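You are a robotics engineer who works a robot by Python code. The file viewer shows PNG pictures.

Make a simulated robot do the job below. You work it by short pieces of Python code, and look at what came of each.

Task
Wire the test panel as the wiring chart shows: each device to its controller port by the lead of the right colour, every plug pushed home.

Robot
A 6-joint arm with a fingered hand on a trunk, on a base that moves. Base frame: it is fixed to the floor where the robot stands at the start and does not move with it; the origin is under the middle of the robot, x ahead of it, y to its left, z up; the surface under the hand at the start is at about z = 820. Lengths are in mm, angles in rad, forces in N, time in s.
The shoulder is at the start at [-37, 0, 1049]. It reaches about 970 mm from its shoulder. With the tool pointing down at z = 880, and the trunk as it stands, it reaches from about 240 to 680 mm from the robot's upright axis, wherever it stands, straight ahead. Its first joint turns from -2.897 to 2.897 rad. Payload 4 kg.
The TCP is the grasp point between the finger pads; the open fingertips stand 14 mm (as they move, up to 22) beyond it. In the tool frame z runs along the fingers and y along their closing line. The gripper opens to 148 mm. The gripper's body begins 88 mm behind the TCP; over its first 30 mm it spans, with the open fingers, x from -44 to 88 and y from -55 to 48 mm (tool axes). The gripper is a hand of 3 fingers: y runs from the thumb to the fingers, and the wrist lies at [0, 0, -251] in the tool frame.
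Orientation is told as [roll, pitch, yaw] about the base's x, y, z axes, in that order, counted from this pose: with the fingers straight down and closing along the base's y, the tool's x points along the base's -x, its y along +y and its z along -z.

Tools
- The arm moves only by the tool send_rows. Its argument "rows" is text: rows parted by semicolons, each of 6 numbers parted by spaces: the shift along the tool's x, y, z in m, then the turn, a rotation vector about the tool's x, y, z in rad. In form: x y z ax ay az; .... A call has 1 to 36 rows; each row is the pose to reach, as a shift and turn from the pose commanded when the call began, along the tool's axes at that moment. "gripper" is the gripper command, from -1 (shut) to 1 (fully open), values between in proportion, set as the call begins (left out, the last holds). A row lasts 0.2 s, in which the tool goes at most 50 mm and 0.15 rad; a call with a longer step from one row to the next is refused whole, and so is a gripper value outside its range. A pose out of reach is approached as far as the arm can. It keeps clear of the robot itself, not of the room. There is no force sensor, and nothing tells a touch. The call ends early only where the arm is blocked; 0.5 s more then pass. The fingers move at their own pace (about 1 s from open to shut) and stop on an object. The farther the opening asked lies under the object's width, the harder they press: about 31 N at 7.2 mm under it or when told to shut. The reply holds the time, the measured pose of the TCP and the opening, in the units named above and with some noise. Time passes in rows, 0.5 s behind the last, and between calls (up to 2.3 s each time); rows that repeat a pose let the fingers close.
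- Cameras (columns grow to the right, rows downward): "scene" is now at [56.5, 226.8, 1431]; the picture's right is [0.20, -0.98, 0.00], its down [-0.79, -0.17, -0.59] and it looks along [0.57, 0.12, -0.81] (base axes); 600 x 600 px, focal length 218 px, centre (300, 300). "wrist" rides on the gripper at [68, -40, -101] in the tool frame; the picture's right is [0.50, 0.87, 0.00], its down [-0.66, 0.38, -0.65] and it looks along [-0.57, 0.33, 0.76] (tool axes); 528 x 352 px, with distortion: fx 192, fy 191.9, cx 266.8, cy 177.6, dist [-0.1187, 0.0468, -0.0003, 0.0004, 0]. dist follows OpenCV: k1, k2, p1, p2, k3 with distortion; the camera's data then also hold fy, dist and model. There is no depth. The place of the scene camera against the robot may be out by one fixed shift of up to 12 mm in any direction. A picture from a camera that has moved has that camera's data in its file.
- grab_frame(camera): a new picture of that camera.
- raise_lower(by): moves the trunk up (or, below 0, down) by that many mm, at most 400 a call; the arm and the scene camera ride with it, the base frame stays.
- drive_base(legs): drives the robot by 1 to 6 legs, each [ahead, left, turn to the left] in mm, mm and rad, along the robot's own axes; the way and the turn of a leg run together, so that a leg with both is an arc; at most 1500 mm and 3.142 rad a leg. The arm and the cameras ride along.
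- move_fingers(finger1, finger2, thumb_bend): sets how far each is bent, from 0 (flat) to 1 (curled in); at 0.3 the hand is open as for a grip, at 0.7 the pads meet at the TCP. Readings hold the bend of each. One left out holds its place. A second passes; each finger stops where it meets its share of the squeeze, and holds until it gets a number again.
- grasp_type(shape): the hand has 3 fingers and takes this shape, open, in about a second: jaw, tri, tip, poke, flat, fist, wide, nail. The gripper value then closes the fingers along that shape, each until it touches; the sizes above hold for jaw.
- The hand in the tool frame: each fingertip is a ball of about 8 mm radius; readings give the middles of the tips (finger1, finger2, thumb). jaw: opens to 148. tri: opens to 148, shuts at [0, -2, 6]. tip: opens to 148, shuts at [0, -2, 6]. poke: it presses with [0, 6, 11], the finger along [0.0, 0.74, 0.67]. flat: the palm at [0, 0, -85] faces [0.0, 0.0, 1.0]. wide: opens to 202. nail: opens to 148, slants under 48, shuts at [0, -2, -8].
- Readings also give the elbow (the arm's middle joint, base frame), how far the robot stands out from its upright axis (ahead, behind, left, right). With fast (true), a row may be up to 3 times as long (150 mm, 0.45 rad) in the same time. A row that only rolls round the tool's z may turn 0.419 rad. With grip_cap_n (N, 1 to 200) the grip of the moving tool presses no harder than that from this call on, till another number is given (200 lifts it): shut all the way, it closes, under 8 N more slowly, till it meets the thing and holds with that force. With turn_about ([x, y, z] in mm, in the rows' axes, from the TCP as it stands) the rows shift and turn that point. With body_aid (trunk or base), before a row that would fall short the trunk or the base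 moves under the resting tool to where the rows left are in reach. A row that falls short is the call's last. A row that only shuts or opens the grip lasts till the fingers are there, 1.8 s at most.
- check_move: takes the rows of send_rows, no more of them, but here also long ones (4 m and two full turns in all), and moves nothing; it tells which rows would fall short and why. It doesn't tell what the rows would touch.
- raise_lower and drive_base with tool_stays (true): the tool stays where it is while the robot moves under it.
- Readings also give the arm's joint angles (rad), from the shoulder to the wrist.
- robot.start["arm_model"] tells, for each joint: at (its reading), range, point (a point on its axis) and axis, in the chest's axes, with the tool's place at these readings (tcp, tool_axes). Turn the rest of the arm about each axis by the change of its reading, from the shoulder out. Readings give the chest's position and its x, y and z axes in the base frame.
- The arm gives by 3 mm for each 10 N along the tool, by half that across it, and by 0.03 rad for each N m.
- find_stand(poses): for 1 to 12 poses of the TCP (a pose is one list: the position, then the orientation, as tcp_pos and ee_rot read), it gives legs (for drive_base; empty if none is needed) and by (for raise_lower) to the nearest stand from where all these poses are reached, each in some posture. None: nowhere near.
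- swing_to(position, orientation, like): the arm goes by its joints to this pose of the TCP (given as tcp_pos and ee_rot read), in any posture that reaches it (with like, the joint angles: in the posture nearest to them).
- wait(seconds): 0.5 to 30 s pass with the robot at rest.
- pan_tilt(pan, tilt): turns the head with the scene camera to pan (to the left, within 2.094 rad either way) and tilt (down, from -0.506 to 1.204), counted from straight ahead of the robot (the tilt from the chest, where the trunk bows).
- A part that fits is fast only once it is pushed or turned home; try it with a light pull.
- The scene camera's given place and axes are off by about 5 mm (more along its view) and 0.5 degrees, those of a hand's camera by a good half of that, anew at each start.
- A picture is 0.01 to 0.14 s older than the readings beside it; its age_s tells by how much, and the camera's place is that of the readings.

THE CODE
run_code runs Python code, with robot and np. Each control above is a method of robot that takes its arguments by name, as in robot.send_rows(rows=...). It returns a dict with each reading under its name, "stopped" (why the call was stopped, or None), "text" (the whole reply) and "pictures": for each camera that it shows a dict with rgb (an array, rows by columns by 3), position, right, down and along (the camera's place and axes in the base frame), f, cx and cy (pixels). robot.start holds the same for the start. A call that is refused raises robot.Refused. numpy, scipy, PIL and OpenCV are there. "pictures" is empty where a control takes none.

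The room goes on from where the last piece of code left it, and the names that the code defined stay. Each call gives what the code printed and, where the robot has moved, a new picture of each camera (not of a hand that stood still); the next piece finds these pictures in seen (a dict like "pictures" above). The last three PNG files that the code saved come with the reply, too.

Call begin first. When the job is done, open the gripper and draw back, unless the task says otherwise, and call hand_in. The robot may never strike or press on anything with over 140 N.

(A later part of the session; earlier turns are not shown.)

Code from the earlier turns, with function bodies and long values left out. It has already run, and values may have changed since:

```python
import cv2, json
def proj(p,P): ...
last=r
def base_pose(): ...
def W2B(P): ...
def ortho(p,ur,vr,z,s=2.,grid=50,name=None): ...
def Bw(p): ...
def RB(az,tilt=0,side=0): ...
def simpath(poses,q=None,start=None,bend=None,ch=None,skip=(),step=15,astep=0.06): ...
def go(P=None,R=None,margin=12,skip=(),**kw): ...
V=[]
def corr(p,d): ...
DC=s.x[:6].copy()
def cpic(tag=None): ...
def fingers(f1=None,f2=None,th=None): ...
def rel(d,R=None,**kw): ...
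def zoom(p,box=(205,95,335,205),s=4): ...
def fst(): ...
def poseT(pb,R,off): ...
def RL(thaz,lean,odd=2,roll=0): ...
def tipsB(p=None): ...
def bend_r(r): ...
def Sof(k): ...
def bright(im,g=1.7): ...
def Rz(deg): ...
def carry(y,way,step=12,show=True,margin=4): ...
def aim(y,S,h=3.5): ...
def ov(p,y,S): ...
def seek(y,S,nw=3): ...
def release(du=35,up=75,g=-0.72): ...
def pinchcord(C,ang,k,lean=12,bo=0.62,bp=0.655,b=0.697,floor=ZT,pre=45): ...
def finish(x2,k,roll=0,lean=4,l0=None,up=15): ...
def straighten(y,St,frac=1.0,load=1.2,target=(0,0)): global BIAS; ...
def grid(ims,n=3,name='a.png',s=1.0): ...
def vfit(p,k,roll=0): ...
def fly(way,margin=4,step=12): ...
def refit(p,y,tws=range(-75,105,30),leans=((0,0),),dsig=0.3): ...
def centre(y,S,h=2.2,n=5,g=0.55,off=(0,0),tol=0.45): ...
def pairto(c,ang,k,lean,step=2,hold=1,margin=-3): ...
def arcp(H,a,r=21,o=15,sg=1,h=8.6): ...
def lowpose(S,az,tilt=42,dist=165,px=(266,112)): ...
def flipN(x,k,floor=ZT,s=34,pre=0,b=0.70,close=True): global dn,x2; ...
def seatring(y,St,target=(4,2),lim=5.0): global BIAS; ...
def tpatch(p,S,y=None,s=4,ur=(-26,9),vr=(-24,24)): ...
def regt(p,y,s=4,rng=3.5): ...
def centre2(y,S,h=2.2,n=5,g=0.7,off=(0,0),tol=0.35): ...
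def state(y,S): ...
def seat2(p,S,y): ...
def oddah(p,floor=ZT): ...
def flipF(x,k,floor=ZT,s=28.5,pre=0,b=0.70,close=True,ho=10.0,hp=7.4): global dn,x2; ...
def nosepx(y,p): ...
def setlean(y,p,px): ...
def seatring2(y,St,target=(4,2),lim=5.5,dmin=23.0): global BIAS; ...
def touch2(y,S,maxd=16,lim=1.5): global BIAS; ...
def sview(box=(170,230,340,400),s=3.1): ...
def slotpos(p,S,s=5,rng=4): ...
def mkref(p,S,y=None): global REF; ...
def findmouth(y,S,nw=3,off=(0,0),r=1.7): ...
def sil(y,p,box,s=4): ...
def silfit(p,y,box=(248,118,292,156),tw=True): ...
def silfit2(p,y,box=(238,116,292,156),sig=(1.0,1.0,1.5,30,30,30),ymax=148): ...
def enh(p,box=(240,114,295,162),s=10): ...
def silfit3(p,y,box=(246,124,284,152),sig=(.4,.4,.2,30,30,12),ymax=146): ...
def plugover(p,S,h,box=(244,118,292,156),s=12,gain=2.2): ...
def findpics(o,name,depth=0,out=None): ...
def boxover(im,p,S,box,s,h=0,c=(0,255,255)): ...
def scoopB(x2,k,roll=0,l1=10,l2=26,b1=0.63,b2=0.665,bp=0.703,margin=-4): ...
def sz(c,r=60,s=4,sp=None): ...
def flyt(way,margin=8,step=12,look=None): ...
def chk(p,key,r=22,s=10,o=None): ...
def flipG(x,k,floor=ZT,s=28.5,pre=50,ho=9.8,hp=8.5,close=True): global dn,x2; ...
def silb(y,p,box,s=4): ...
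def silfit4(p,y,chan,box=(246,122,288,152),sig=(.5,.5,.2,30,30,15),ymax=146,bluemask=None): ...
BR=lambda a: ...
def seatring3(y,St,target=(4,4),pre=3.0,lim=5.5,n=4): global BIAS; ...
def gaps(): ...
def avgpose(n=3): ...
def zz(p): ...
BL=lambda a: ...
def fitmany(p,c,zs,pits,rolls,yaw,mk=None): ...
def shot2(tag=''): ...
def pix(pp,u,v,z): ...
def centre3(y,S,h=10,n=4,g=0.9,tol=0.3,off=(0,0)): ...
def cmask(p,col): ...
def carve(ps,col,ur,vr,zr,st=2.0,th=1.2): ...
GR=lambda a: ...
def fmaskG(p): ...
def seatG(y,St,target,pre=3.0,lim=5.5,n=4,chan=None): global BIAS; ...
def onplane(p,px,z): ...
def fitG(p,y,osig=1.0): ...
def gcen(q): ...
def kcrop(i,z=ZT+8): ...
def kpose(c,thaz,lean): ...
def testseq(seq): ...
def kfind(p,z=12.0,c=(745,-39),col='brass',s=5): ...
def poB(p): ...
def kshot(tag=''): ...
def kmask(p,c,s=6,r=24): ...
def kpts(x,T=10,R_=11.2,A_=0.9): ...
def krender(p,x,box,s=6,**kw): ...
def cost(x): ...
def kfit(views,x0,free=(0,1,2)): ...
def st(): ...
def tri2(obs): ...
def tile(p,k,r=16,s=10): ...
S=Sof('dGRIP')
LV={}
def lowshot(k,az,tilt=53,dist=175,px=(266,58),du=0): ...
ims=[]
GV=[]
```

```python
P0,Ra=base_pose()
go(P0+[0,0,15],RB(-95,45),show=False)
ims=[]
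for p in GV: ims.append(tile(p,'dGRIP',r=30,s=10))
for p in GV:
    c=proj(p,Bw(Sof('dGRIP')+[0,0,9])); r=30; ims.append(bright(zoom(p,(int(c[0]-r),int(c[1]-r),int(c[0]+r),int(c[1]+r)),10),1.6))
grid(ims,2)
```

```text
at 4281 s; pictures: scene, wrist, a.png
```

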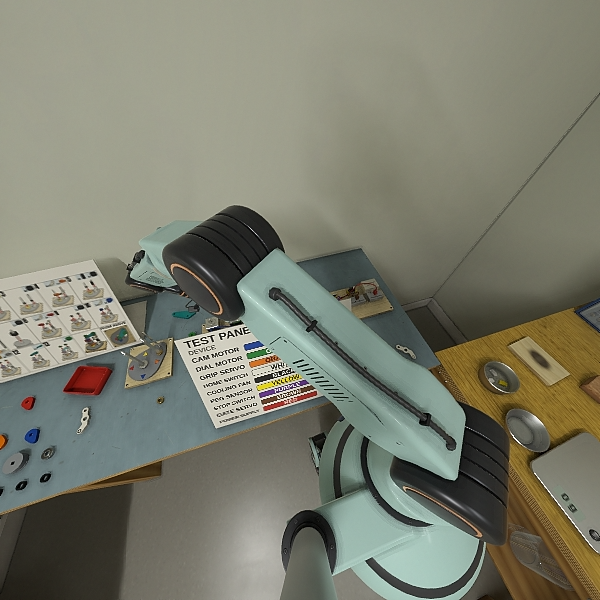

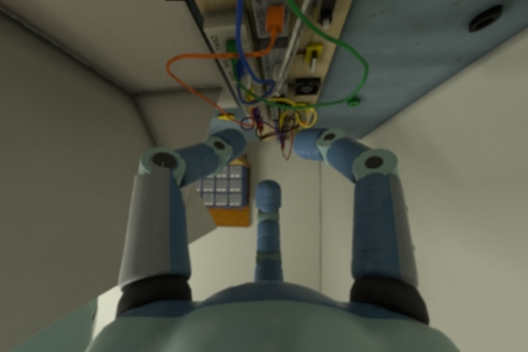

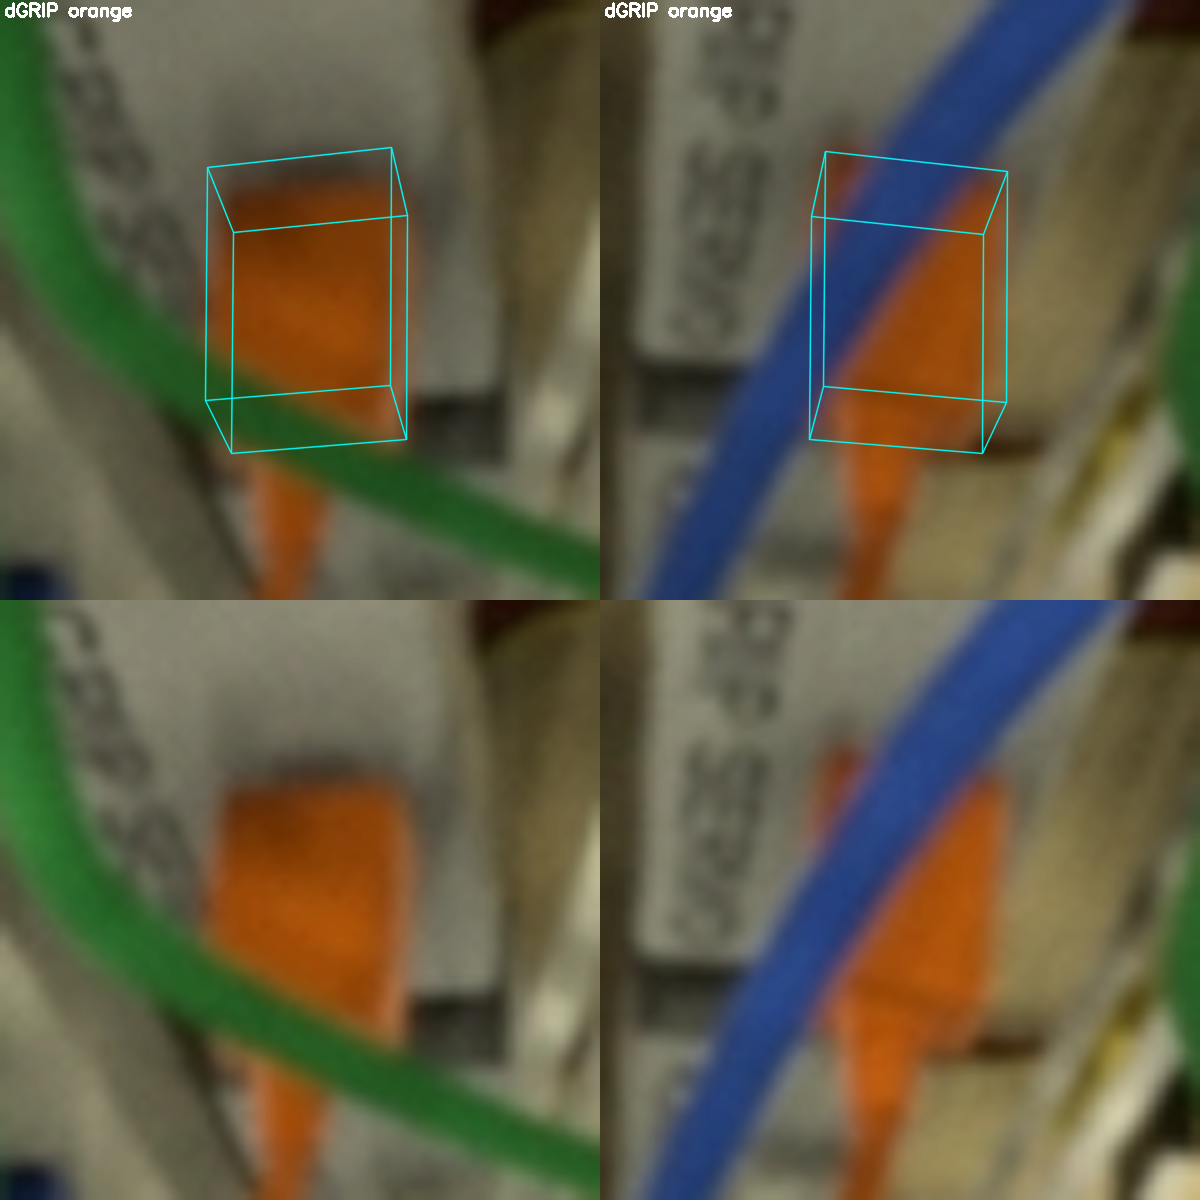

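```python
S=Sof('dGRIP'); Sw=Bw(S+[0,0,9]); cand=[]
for i,p in enumerate(V):
    d=Sw-p['position']; L=np.linalg.norm(d)
    if L>230 or d@p['along']/L<0.6: continue
    q=proj(p,Sw)
    if not(20<q[0]<500 and 20<q[1]<300): continue
    a=np.asarray(p['rgb'])[int(q[1])-3:int(q[1])+4,int(q[0])-3:int(q[0])+4].astype(float)
    fr=((a[...,0]>1.6*a[...,1])&(a[...,1]>2*a[...,2])).mean()
    if fr<0.6: continue
    db=W2B(Sw)-W2B(p['position']); az=np.degrees(np.arctan2(db[1],db[0])); el=np.degrees(np.arcsin(-db[2]/L))
    cand.append((i,round(p['r'].get('time',p['r'].get('t',0))),round(L),round(az),round(el)))
print(len(cand)); print(cand)
```

```text
271
[(382, 1019, 176, 15, 69), (447, 1124, 145, 3, 45), (448, 1124, 145, 3, 45), (449, 1125, 146, 3, 45), (450, 1125, 146, 3, 45), (451, 1125, 146, 3, 45), (452, 1126, 145, 4, 44), (453, 1129, 145, 3, 43), (454, 1130, 146, 3, 43), (455, 1131, 146, 3, 43), (456, 1132, 142, 3, 44), (457, 1133, 142, 4, 43), (458, 1134, 140, 3, 43), (459, 1135, 139, 4, 42), (460, 1136, 137, 4, 42), (461, 1136, 138, 5, 41), (462, 1137, 135, 4, 41), (463, 1137, 136, 4, 41), (464, 1138, 136, 4, 41), (465, 1140, 136, 4, 40), (466, 1141, 136, 4, 40), (467, 1142, 135, 4, 41), (468, 1142, 134, 4, 40), (469, 1143, 134, 5, 40), (470, 1143, 134, 5, 40), (473, 1146, 136, 5, 40), (551, 1292, 158, -62, 55), (552, 1293, 158, -63, 57), (553, 1293, 158, -63, 57), (554, 1294, 156, -62, 56), (555, 1294, 156, -63, 56), (556, 1295, 154, -63, 55), (557, 1296, 154, -63, 55), (559, 1296, 152, -63, 55), (560, 1298, 151, -62, 55), (561, 1298, 151, -63, 54), (562, 1299, 149, -62, 54), (563, 1299, 149, -63, 55), (564, 1300, 148, -63, 55), (565, 1300, 147, -63, 54), (573, 1311, 167, -59, 64), (574, 1313, 167, 19, 64), (607, 1390, 200, -169, 43), (608, 1390, 200, -169, 43), (621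, 1409, 223, 54, 47), (622, 1409, 223, 54, 47), (623, 1410, 209, 49, 46), (632, 1414, 212, 52, 45), (633, 1414, 212, 52, 45), (634, 1415, 211, 52, 46), (635, 1415, 211, 52, 46), (636, 1416, 212, 53, 46), (637, 1416, 211, 52, 45), (638, 1417, 210, 52, 45), (639, 1417, 211, 52, 45), (640, 1419, 210, 52, 45), (641, 1421, 210, 52, 45), (642, 1421, 208, 52, 45), (768, 1626, 202, 39, 53), (769, 1627, 200, 34, 47), (770, 1627, 200, 34, 47), (771, 1628, 196, 34, 45), (772, 1629, 196, 34, 45), (773, 1629, 196, 34, 45), (774, 1630, 194, 34, 45), (775, 1630, 193, 34, 44), (776, 1631, 192, 34, 44), (777, 1631, 191, 34, 44), (778, 1632, 192, 34, 44), (779, 1632, 192, 34, 43), (780, 1633, 191, 34, 43), (781, 1634, 191, 34, 43), (782, 1634, 190, 34, 43), (783, 1635, 188, 34, 42), (784, 1635, 188, 34, 42), (785, 1636, 187, 34, 42), (786, 1636, 187, 34, 42), (787, 1637, 187, 34, 42), (788, 1637, 185, 34, 42), (789, 1638, 183, 34, 42), (790, 1638, 183, 34, 42), (791, 1639, 183, 34, 41), (792, 1643, 200, 37, 54), (793, 1644, 220, 47, 63), (884, 1786, 220, 61, 47), (1609, 2669, 224, 92, 76), (1610, 2670, 195, 46, 75), (1611, 2672, 198, 50, 57), (1612, 2674, 201, 61, 45), (1613, 2674, 201, 61, 45), (1617, 2679, 182, 49, 42), (1618, 2679, 182, 49, 42), (1619, 2680, 181, 49, 42), (1620, 2680, 181, 49, 42), (1621, 2682, 184, 49, 43), (1678, 2722, 199, 52, 53), (1683, 2736, 226, 116, 23), (1684, 2736, 223, 115, 23), (1685, 2739, 226, 115, 22), (1686, 2740, 225, 115, 22), (1687, 2742, 225, 115, 22), (1688, 2742, 225, 115, 22), (1689, 2742, 225, 115, 22), (1745, 2802, 160, 11, 57), (1749, 2804, 155, 11, 56), (1750, 2804, 155, 11, 56), (1759, 2812, 150, 11, 54), (1760, 2812, 149, 11, 54), (1764, 2814, 148, 11, 53), (1765, 2814, 147, 11, 53), (1766, 2815, 148, 11, 53), (1767, 2815, 148, 11, 52), (2099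, 3343, 198, 144, 85), (2102, 3348, 130, -137, 75), (2103, 3348, 130, -138, 75), (2104, 3350, 127, -137, 76), (2105, 3350, 128, -137, 75), (2106, 3351, 126, -137, 75), (2107, 3351, 125, -139, 75), (2108, 3352, 123, -140, 75), (2109, 3352, 124, -138, 74), (2110, 3354, 122, -138, 74), (2111, 3355, 126, -137, 75), (2115, 3358, 124, -173, 78), (2116, 3359, 124, -172, 78), (2117, 3360, 124, -172, 78), (2118, 3360, 124, -172, 78), (2119, 3360, 124, -172, 78), (2123, 3362, 123, -172, 78), (2124, 3363, 122, -171, 78), (2125, 3363, 121, -174, 78), (2126, 3364, 119, -173, 77), (2127, 3365, 119, -172, 77), (2128, 3365, 119, -172, 77), (2129, 3368, 118, -176, 78), (2130, 3368, 118, -175, 78), (2131, 3369, 117, -174, 78), (2132, 3370, 116, -176, 77), (2133, 3370, 114, -174, 77), (2134, 3371, 114, -174, 76), (2135, 3371, 112, -177, 76), (2136, 3372, 111, -176, 76), (2137, 3373, 113, -173, 76), (2138, 3374, 111, -177, 75), (2139, 3375, 111, -174, 76), (2140, 3376, 111, -174, 75), (2141, 3376, 111, -176, 75), (2142, 3382, 159, 160, 82), (2143, 3384, 209, 170, 79), (2144, 3384, 209, 170, 79), (2157, 3423, 189, 129, 35), (2159, 3424, 180, 130, 30), (2160, 3424, 180, 130, 30), (2161, 3426, 178, 130, 29), (2162, 3427, 178, 130, 29), (2163, 3428, 178, 130, 29), (2164, 3429, 178, 130, 29), (2165, 3430, 179, 129, 27), (2166, 3432, 181, 129, 27), (2167, 3433, 180, 129, 27), (2168, 3436, 165, 128, 32), (2169, 3439, 155, 126, 37), (2170, 3441, 159, 125, 38), (2171, 3443, 166, 126, 40), (2175, 3448, 160, 125, 39), (2176, 3449, 155, 125, 39), (2177, 3451, 206, 129, 26), (2178, 3451, 206, 129, 26), (2179, 3452, 203, 129, 24), (2180, 3454, 204, 129, 24), (2184, 3471, 187, 116, 24), (2185, 3472, 187, 116, 21), (2186, 3475, 176, 121, 22), (2203, 3517, 204, -176, 23), (2204, 3517, 204, -176, 23), (2206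, 3520, 220, 179, 23), (2222, 3550, 216, -175, 27), (2223, 3551, 216, -175, 27), (2224, 3552, 216, -175, 27), (2225, 3554, 229, 176, 26), (2226, 3555, 230, 176, 26), (2229, 3560, 224, 176, 23), (2230, 3560, 224, 176, 23), (2231, 3561, 224, 176, 23), (2232, 3564, 217, -179, 23), (2233, 3565, 217, -179, 23), (2238, 3575, 206, -174, 25), (2239, 3576, 206, -174, 25), (2242, 3581, 203, -174, 23), (2243, 3582, 203, -174, 23), (2244, 3584, 214, -179, 23), (2269, 3630, 186, -172, 25), (2272, 3637, 197, -177, 25), (2273, 3638, 197, -177, 25), (2274, 3640, 194, -177, 24), (2275, 3641, 194, -176, 24), (2276, 3642, 196, -177, 24), (2277, 3644, 195, -177, 24), (2278, 3645, 194, -177, 24), (2279, 3646, 195, -177, 24), (2282, 3654, 200, -179, 25), (2283, 3654, 200, -179, 25), (2284, 3656, 199, -178, 24), (2286, 3659, 195, -177, 23), (2287, 3661, 193, -175, 24), (2303, 3686, 215, 178, 25), (2304, 3688, 216, 178, 26), (2305, 3690, 219, 179, 27), (2442, 3833, 116, -153, 74), (2443, 3835, 115, -123, 61), (2504, 3964, 219, -132, 43), (2505, 3966, 197, -132, 38), (2506, 3967, 191, -129, 37), (2507, 3967, 191, -129, 37), (2508, 3968, 183, -130, 36), (2509, 3968, 183, -130, 36), (2510, 3968, 183, -130, 36), (2511, 3969, 182, -130, 36), (2518, 3980, 177, -138, 53), (2519, 3980, 177, -138, 53), (2526, 3984, 175, -138, 52), (2527, 3985, 182, -138, 54), (2528, 3986, 189, -134, 53), (2529, 3987, 194, -132, 52), (2530, 3987, 194, -132, 52), (2531, 3988, 194, -132, 52), (2532, 3989, 183, -133, 50), (2533, 3990, 180, -133, 50), (2534, 3990, 180, -133, 50), (2535, 3991, 178, -132, 49), (2536, 3991, 179, -132, 49), (2552, 4005, 200, -134, 53), (2555, 4010, 226, -107, 34), (2593, 4096, 224, 123, 31), (2594, 4096, 224, 123, 31), (2595, 4097, 224, 123, 30), (2596, 4098, 223, 123, 30), (2597, 4099, 222, 123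, 30), (2598, 4099, 223, 123, 30), (2599, 4100, 223, 123, 30), (2600, 4100, 223, 123, 30), (2601, 4101, 222, 123, 30), (2616, 4122, 216, 113, 50), (2631, 4136, 187, 17, 47), (2632, 4137, 186, 17, 47), (2633, 4137, 186, 17, 47), (2634, 4138, 185, 17, 47), (2635, 4138, 184, 17, 46), (2636, 4139, 182, 17, 46), (2637, 4139, 182, 17, 46), (2638, 4140, 182, 17, 46), (2639, 4141, 182, 18, 46), (2640, 4142, 181, 17, 46), (2641, 4143, 181, 17, 46), (2642, 4143, 178, 17, 45), (2643, 4144, 178, 17, 45), (2644, 4144, 178, 17, 45), (2645, 4145, 177, 17, 44), (2646, 4145, 177, 17, 44), (2647, 4146, 177, 16, 44), (2648, 4147, 178, 17, 44), (2649, 4150, 189, 15, 52), (2650, 4152, 208, 17, 62), (2725, 4251, 182, -163, 48), (2726, 4251, 182, -163, 48), (2729, 4253, 208, 138, 41), (2730, 4253, 208, 138, 41), (2753, 4264, 168, -91, 28), (2754, 4264, 168, -91, 28), (2761, 4275, 162, -101, 30), (2762, 4275, 162, -101, 30)]
at 4281 s; pictures: none, as the robot has not moved
```

```python
ims=[]
for i in (470,473,565,573,623,884,1613,1621,1684,1689,2167,2185,2203,2279,2511,2555,2601,2753):
    p=corr(V[i],DC); z=tile(p,'dGRIP',r=20,s=8); cv2.putText(z,str(i),(4,310),0,0.6,(255,255,255),2); ims.append(z)
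grid(ims,6)
```

```text
at 4281 s; pictures: a.png
```

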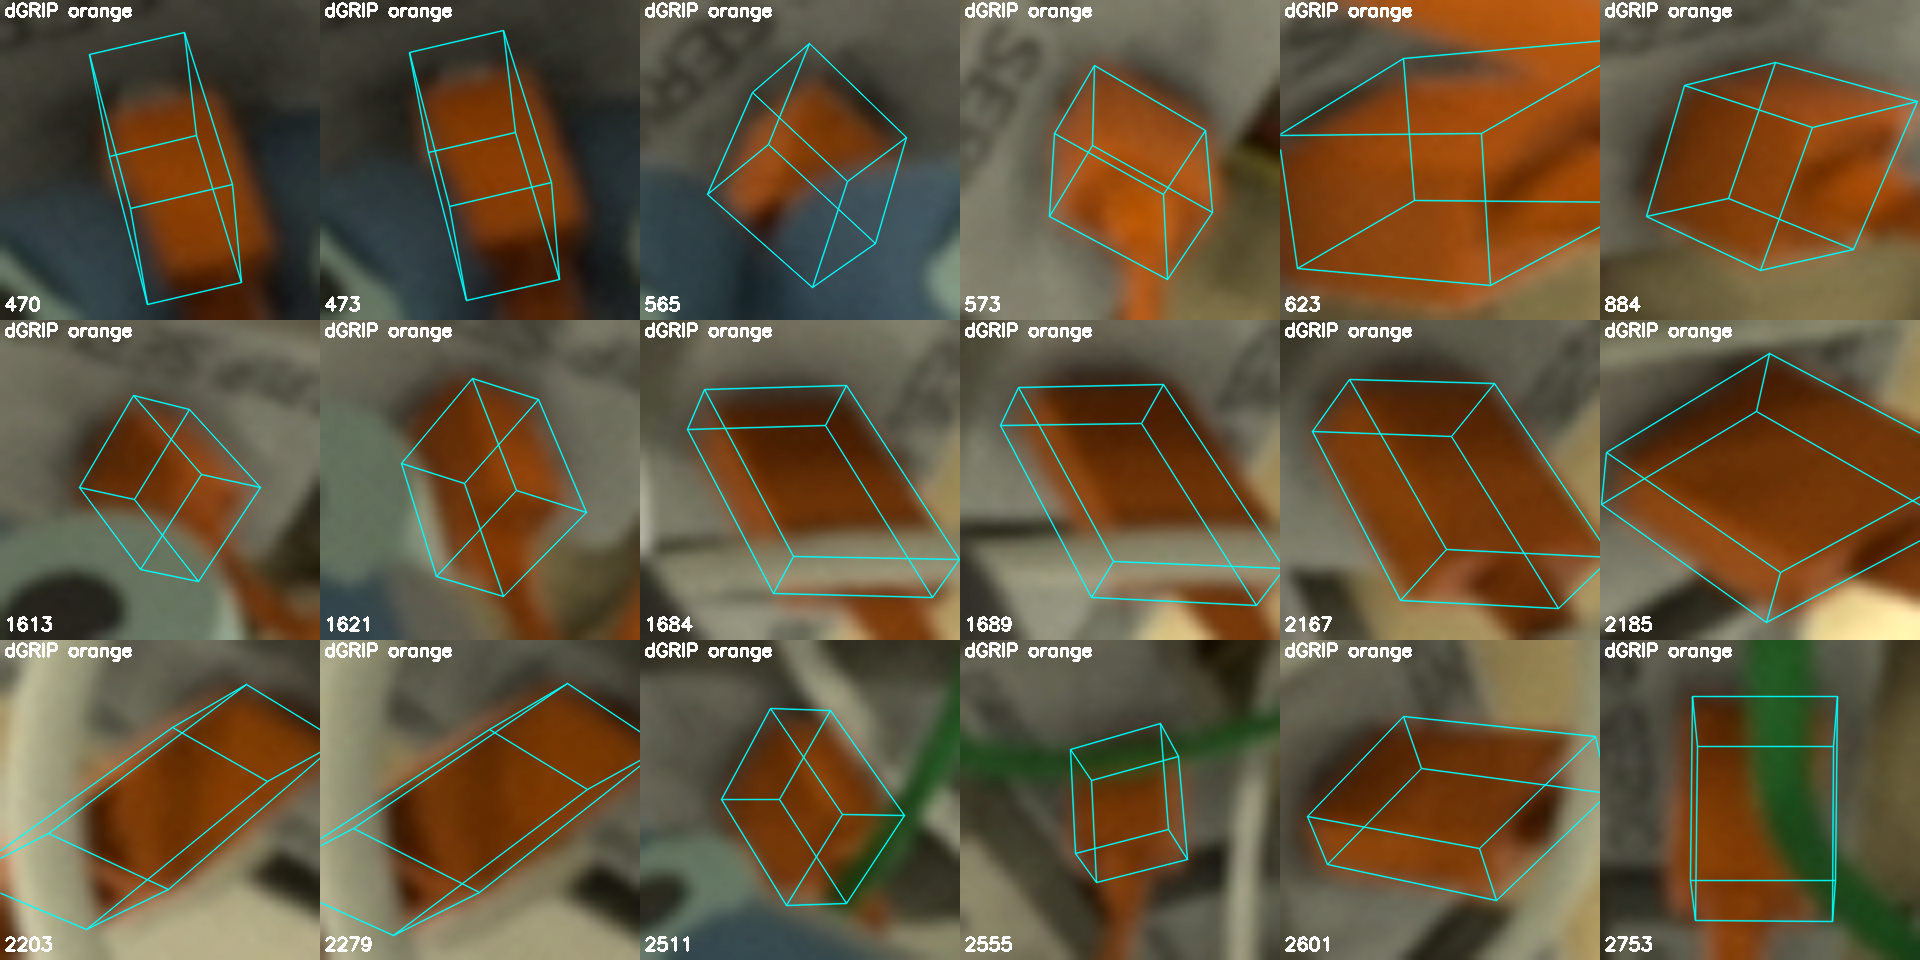

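```python
ims=[]
for k,az in (('cDIAL',-108),('cCAM',-112),('cHOME',-112),('cPEG',-112),('cGRIP',-112),('cSTOP',-112),('cFAN',-112),('cPOWER',-112),('cGATE',-112),('dSTOP',-100),('dGATE',-100),('dPOWER',-90)):
    try:
        p=lowshot(k,az,tilt=50,dist=175); ims.append(tile(p,k,r=24,s=10))
    except RuntimeError as e: print(k,e)
grid(ims,4)
```

```text
cDIAL -108 [581. 135. 943.] 32
cCAM -112 [582. 104. 943.] 32
cHOME -112 [582.  74. 943.] 32
cPEG -112 [582.  44. 943.] 32
cGRIP -112 [582.  14. 943.] 32
cSTOP -112 [582. -16. 943.] 32
cFAN -112 [582. -46. 943.] 32
cPOWER -112 [582. -76. 943.] 32
cGATE -112 [ 582. -106.  943.] 32
dSTOP -100 [ 626. -137.  943.] 32
dGATE -100 [ 626. -213.  943.] 32
dPOWER -90 [ 625. -287.  943.] 32
at 4311 s; pictures: scene, wrist, a.png
```

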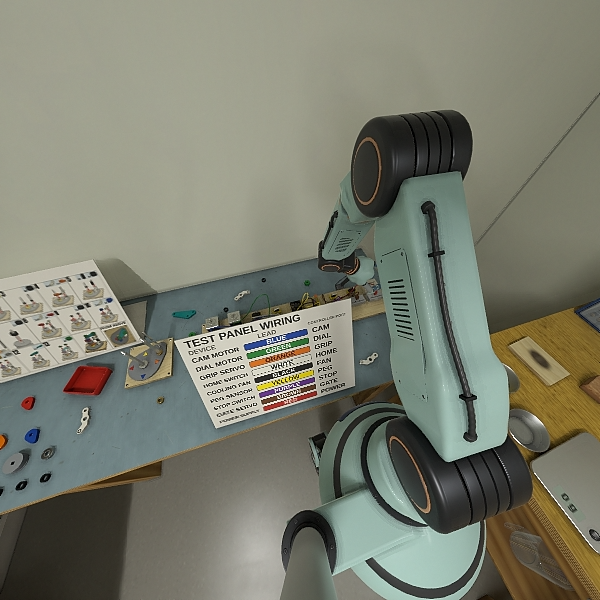

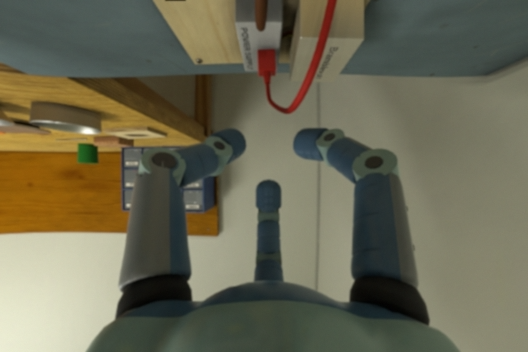

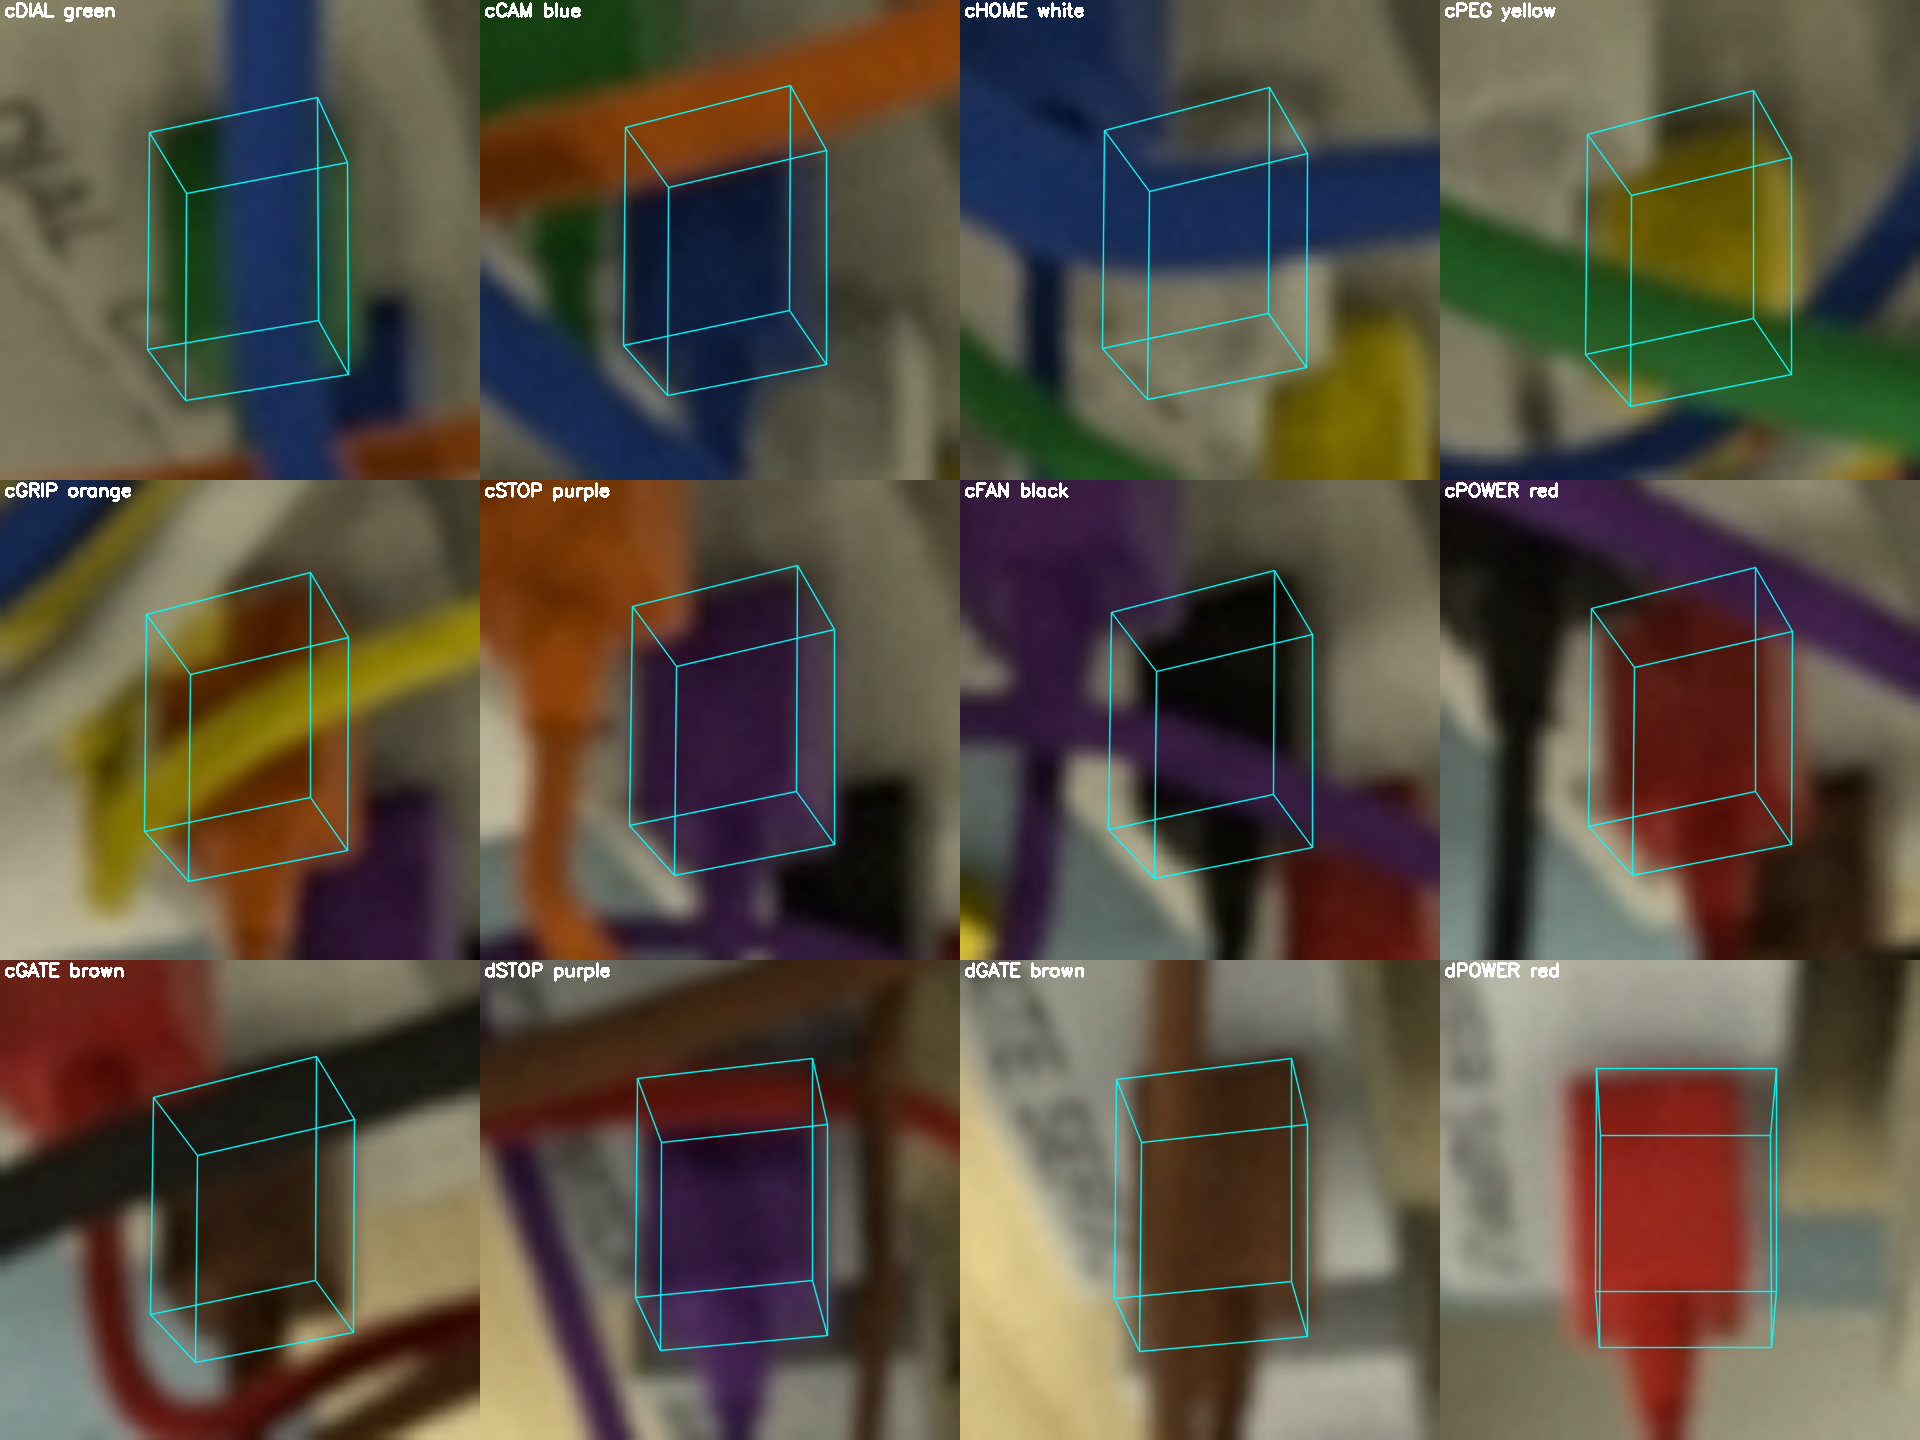

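```python
P0,Ra=base_pose(); go(P0+[0,0,50],Ra,show=False)
TV=[]; ims=[]
for az,tilt,dist,px in ((-120,0,200,(266,90)),(-180,0,200,(266,90)),(-180,25,200,(266,90)),(-110,25,200,(266,90))):
    P,R,el=lowpose(Sof('dGRIP')+[0,0,10],az,tilt=tilt,dist=dist,px=px)
    go(P,R,hold=3,show=False); p=cpic(); TV.append(p); print(np.round(W2B(P)),round(el))
    ims.append(bright(ortho(p,(540,720),(70,250),875,s=4.5,grid=20),1.4))
grid(ims,2)
```

```text
[611. 129. 949.] 74
[596. 150. 949.] 74
[635. 150. 951.] 49
[628. 164. 951.] 49
at 4321 s; pictures: scene, wrist, a.png
```

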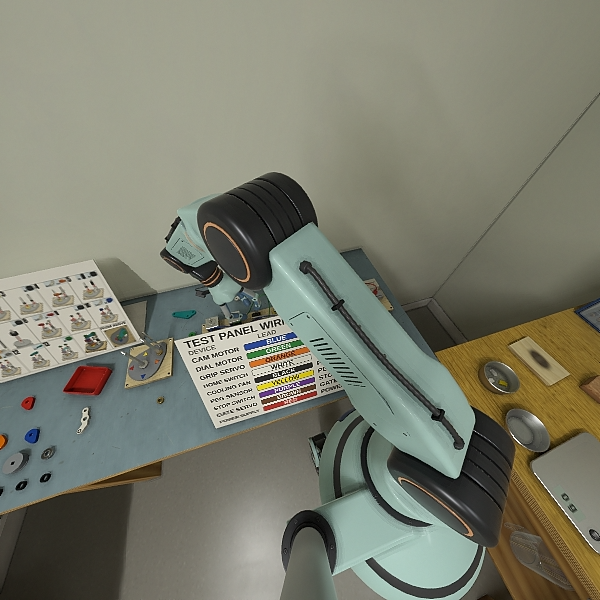

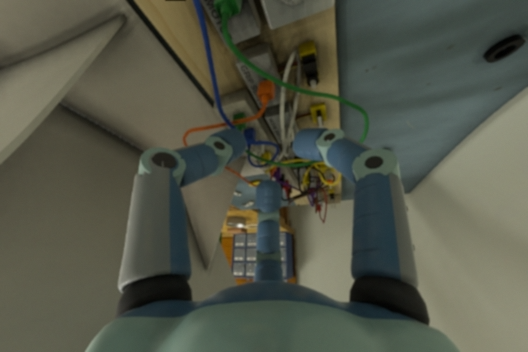

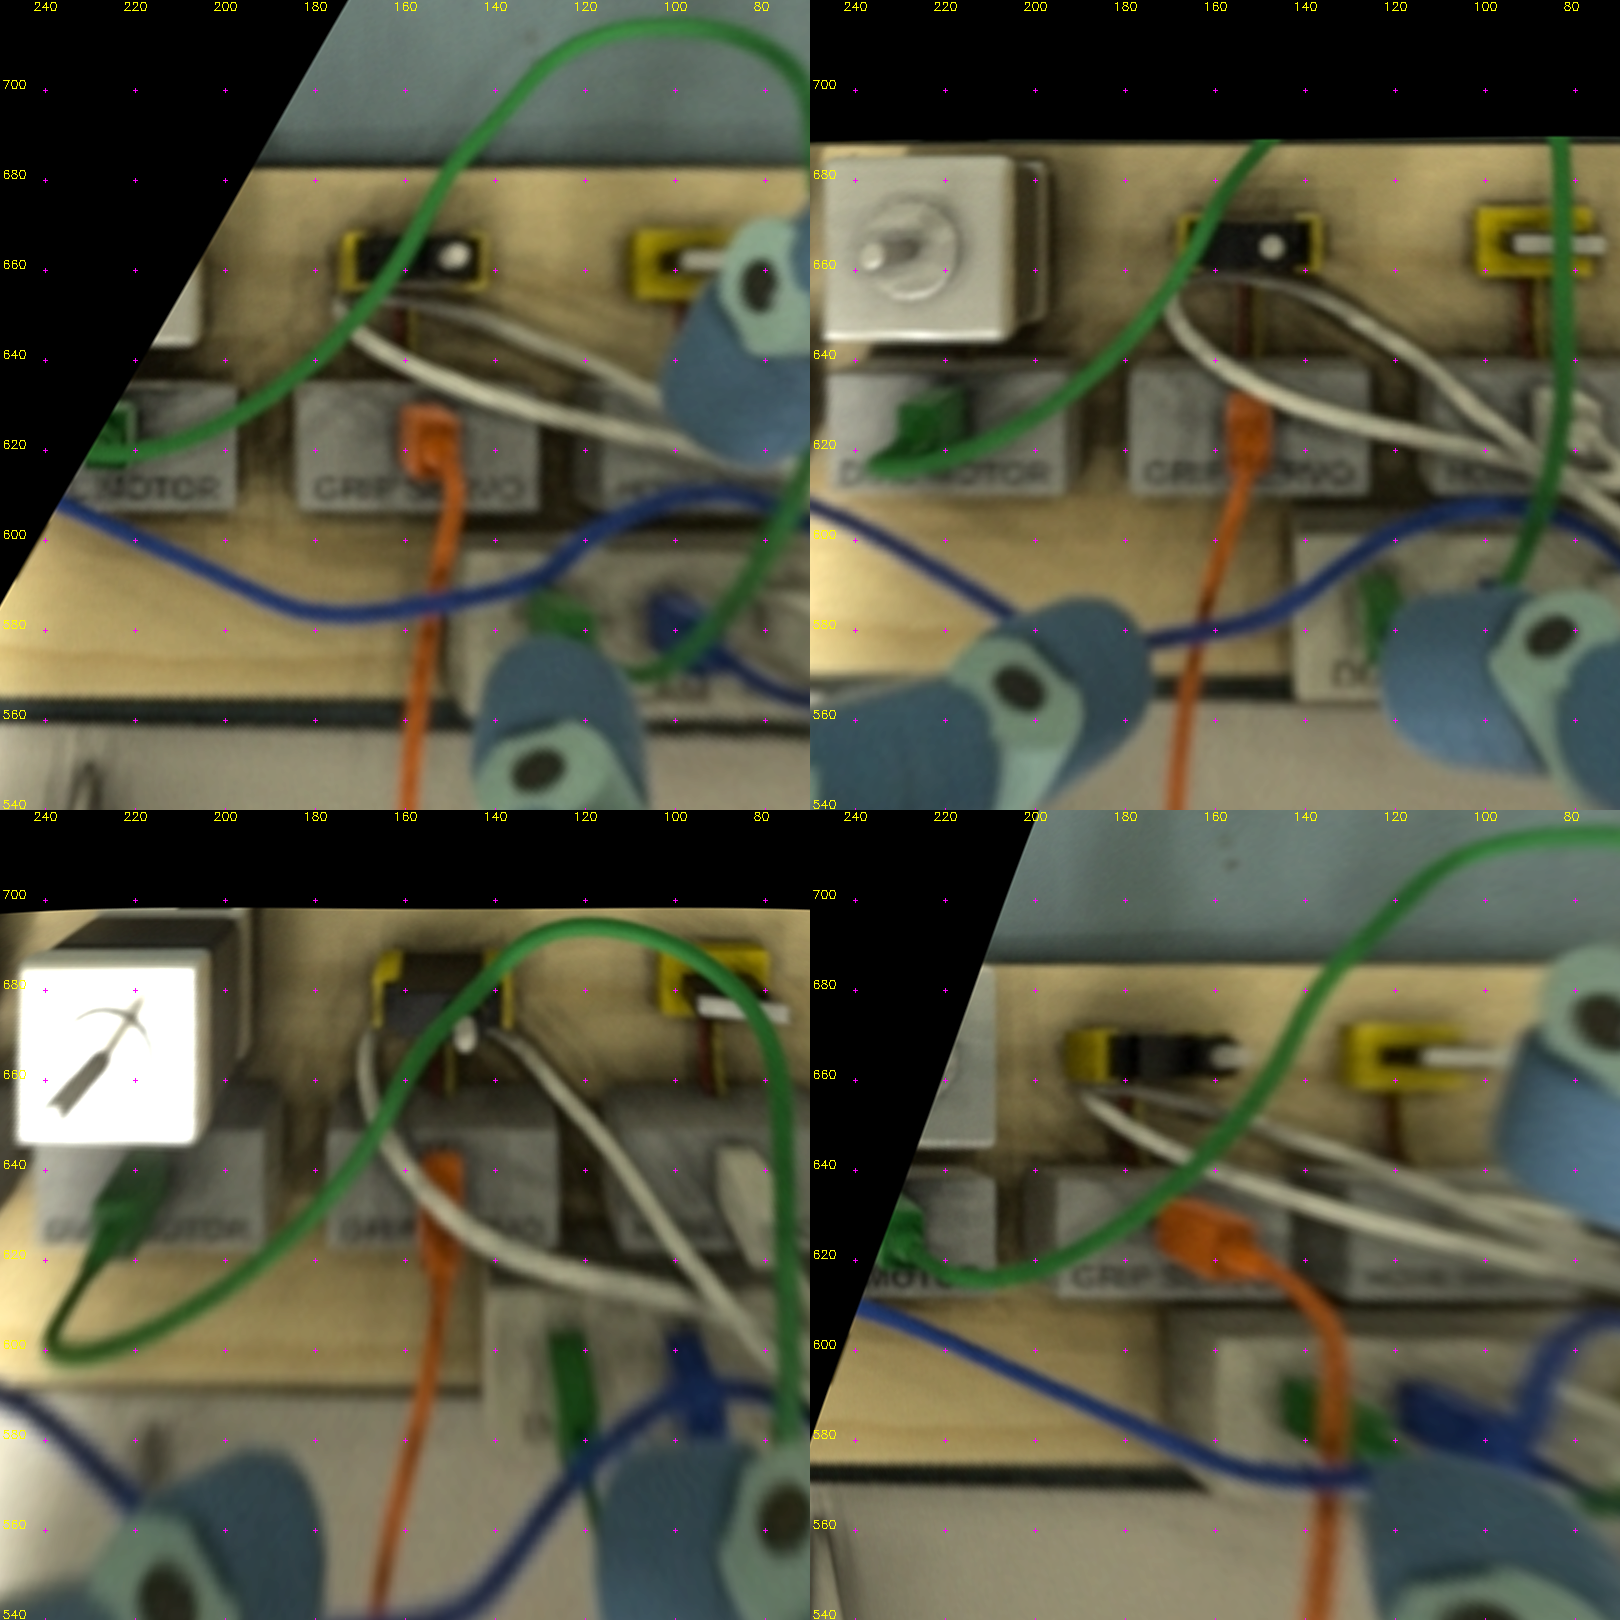

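```python
R=RL(0,0,0); S=Sof('dGRIP')
go(poseT([613,152.4,952],R,[0,0,6]),R,hold=2,show=False)
b=bend_r(15.5); print(b); fingers(b,b,b); print(gaps()); p=cpic(); print(np.round(tipsB(p)-S,1))
for z in (925,900,880,872):
    s=simpath([(poseT([621,152.4,z],R,[0,0,6]),R)]); print(z,s['ok'],s['clear'],s.get('jm'))
```

```text
0.6583333333333333
(array([30.1, 30. , 30.4]), [0.64, 0.65, 0.65])
[[  9.6   1.3  99.9]
 [-16.2 -14.2  99.7]
 [-17.1  15.8 100. ]]
925 True (49.5, 'sv1', 'tip') 0.78
900 True (25.7, 'sv1', 'tip') 0.77
880 True (7.7, 'sv1', 'finger') 0.77
872 True (0.3, 'sv1', 'finger') 0.77
at 4324 s; pictures: scene, wrist
```

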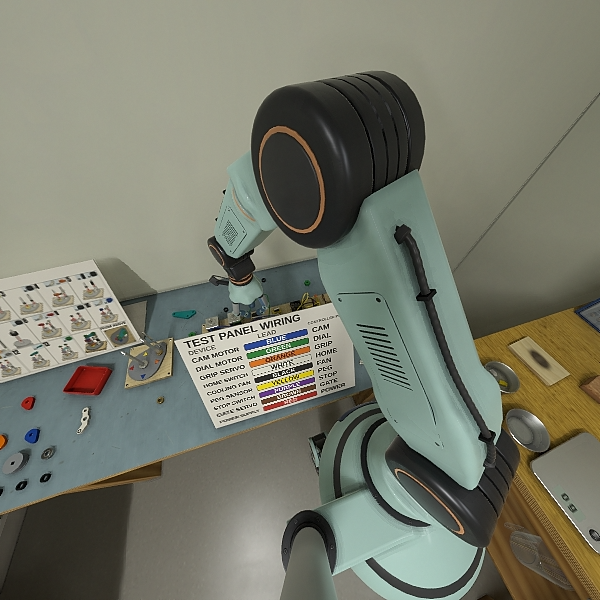

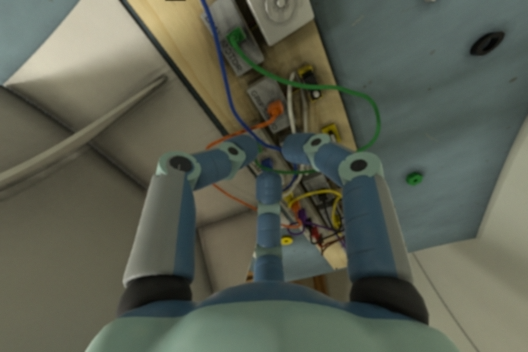

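```python
for z in (880,876,872):
    for lean in (0,4):
        R_=RL(0,lean,0); s=simpath([(poseT([620,152.4,z],R_,[0,0,6]),R_)],bend=[0.685]*3); print(z,lean,s['ok'],s['clear'])
ims=[]
def rshot(tag=''):
    p=cpic(); ims.append(bright(zoom(p,(200,70,350,210),4),1.5)); print(tag,np.round(tipsB(p)-S,1).tolist(),last['bend']); return p
R=RL(0,0,0)
go(poseT([611,153,918],R,[0,0,6]),R,hold=2,show=False,step=12); rshot('918')
go(poseT([611,153,903],R,[0,0,6]),R,hold=2,show=False,step=6); rshot('903')
grid(ims,3)
```

```text
880 0 True (12.6, 'sv1', 'finger')
880 4 True (13.9, 'sv1', 'finger')
876 0 True (9.6, 'sv1', 'finger')
876 4 True (10.9, 'sv1', 'finger')
872 0 True (5.8, 'sv1', 'finger')
872 4 True (7.9, 'sv1', 'finger')
918 [[7.1, 1.2, 65.5], [-18.7, -14.1, 64.8], [-19.7, 15.9, 65.2]] [0.65, 0.65, 0.65]
903 [[8.0, 0.8, 49.3], [-17.8, -14.4, 48.7], [-18.8, 15.5, 49.0]] [0.65, 0.65, 0.65]
at 4326 s; pictures: scene, wrist, a.png
```

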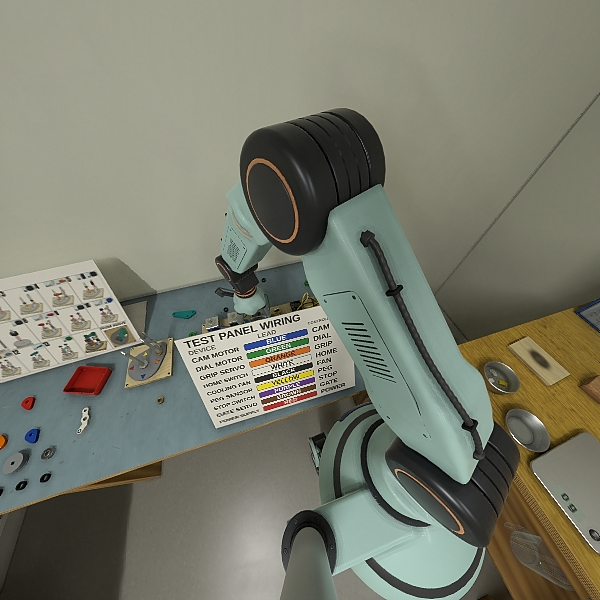

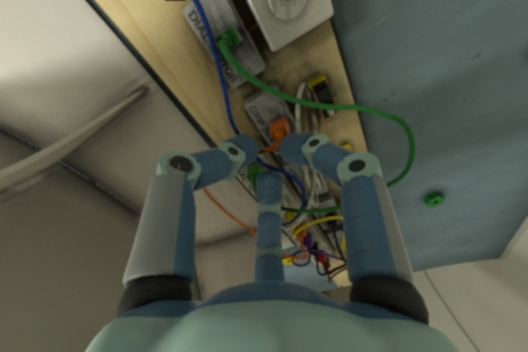

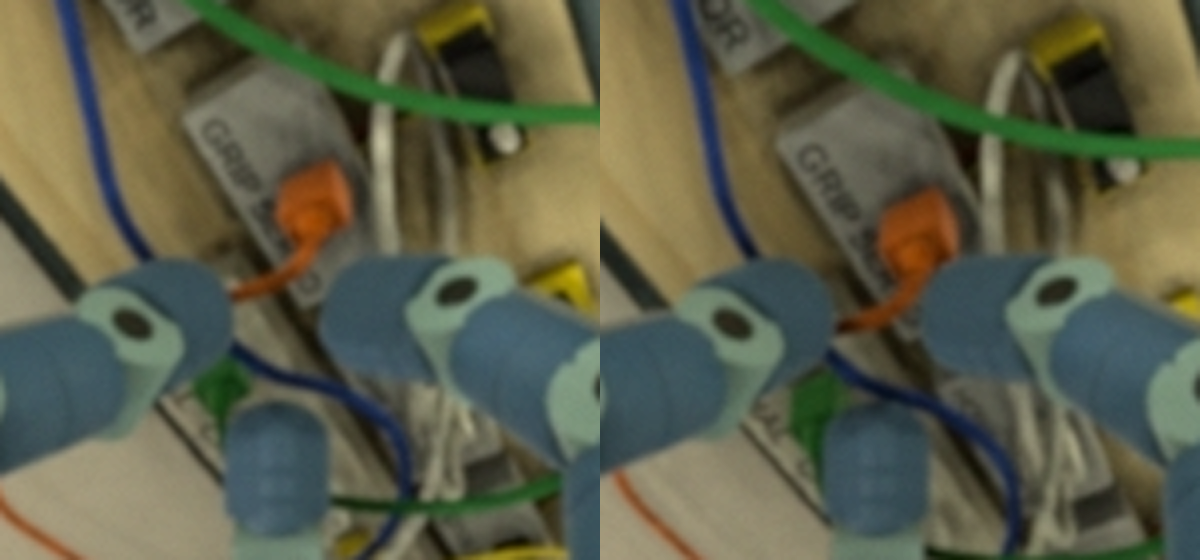

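```python
ims=[]
go(poseT([611.5,154,894],R,[0,0,6]),R,hold=2,show=False,step=4); rshot('894')
go(poseT([613,153.5,887],R,[0,0,6]),R,hold=2,show=False,step=3,margin=4); rshot('887')
go(poseT([617,152.5,884],R,[0,0,6]),R,hold=2,show=False,step=3,margin=4); rshot('884')
grid(ims,3)
```

```text
894 [[7.4, 3.5, 41.7], [-18.4, -11.8, 41.0], [-19.4, 18.2, 41.4]] [0.65, 0.65, 0.65]
887 [[9.3, 0.8, 34.2], [-16.6, -14.4, 33.5], [-17.5, 15.6, 33.9]] [0.65, 0.65, 0.65]
884 [[12.8, 0.8, 30.9], [-13.1, -14.4, 30.2], [-14.0, 15.5, 30.5]] [0.65, 0.65, 0.65]
at 4329 s; pictures: scene, wrist, a.png
```

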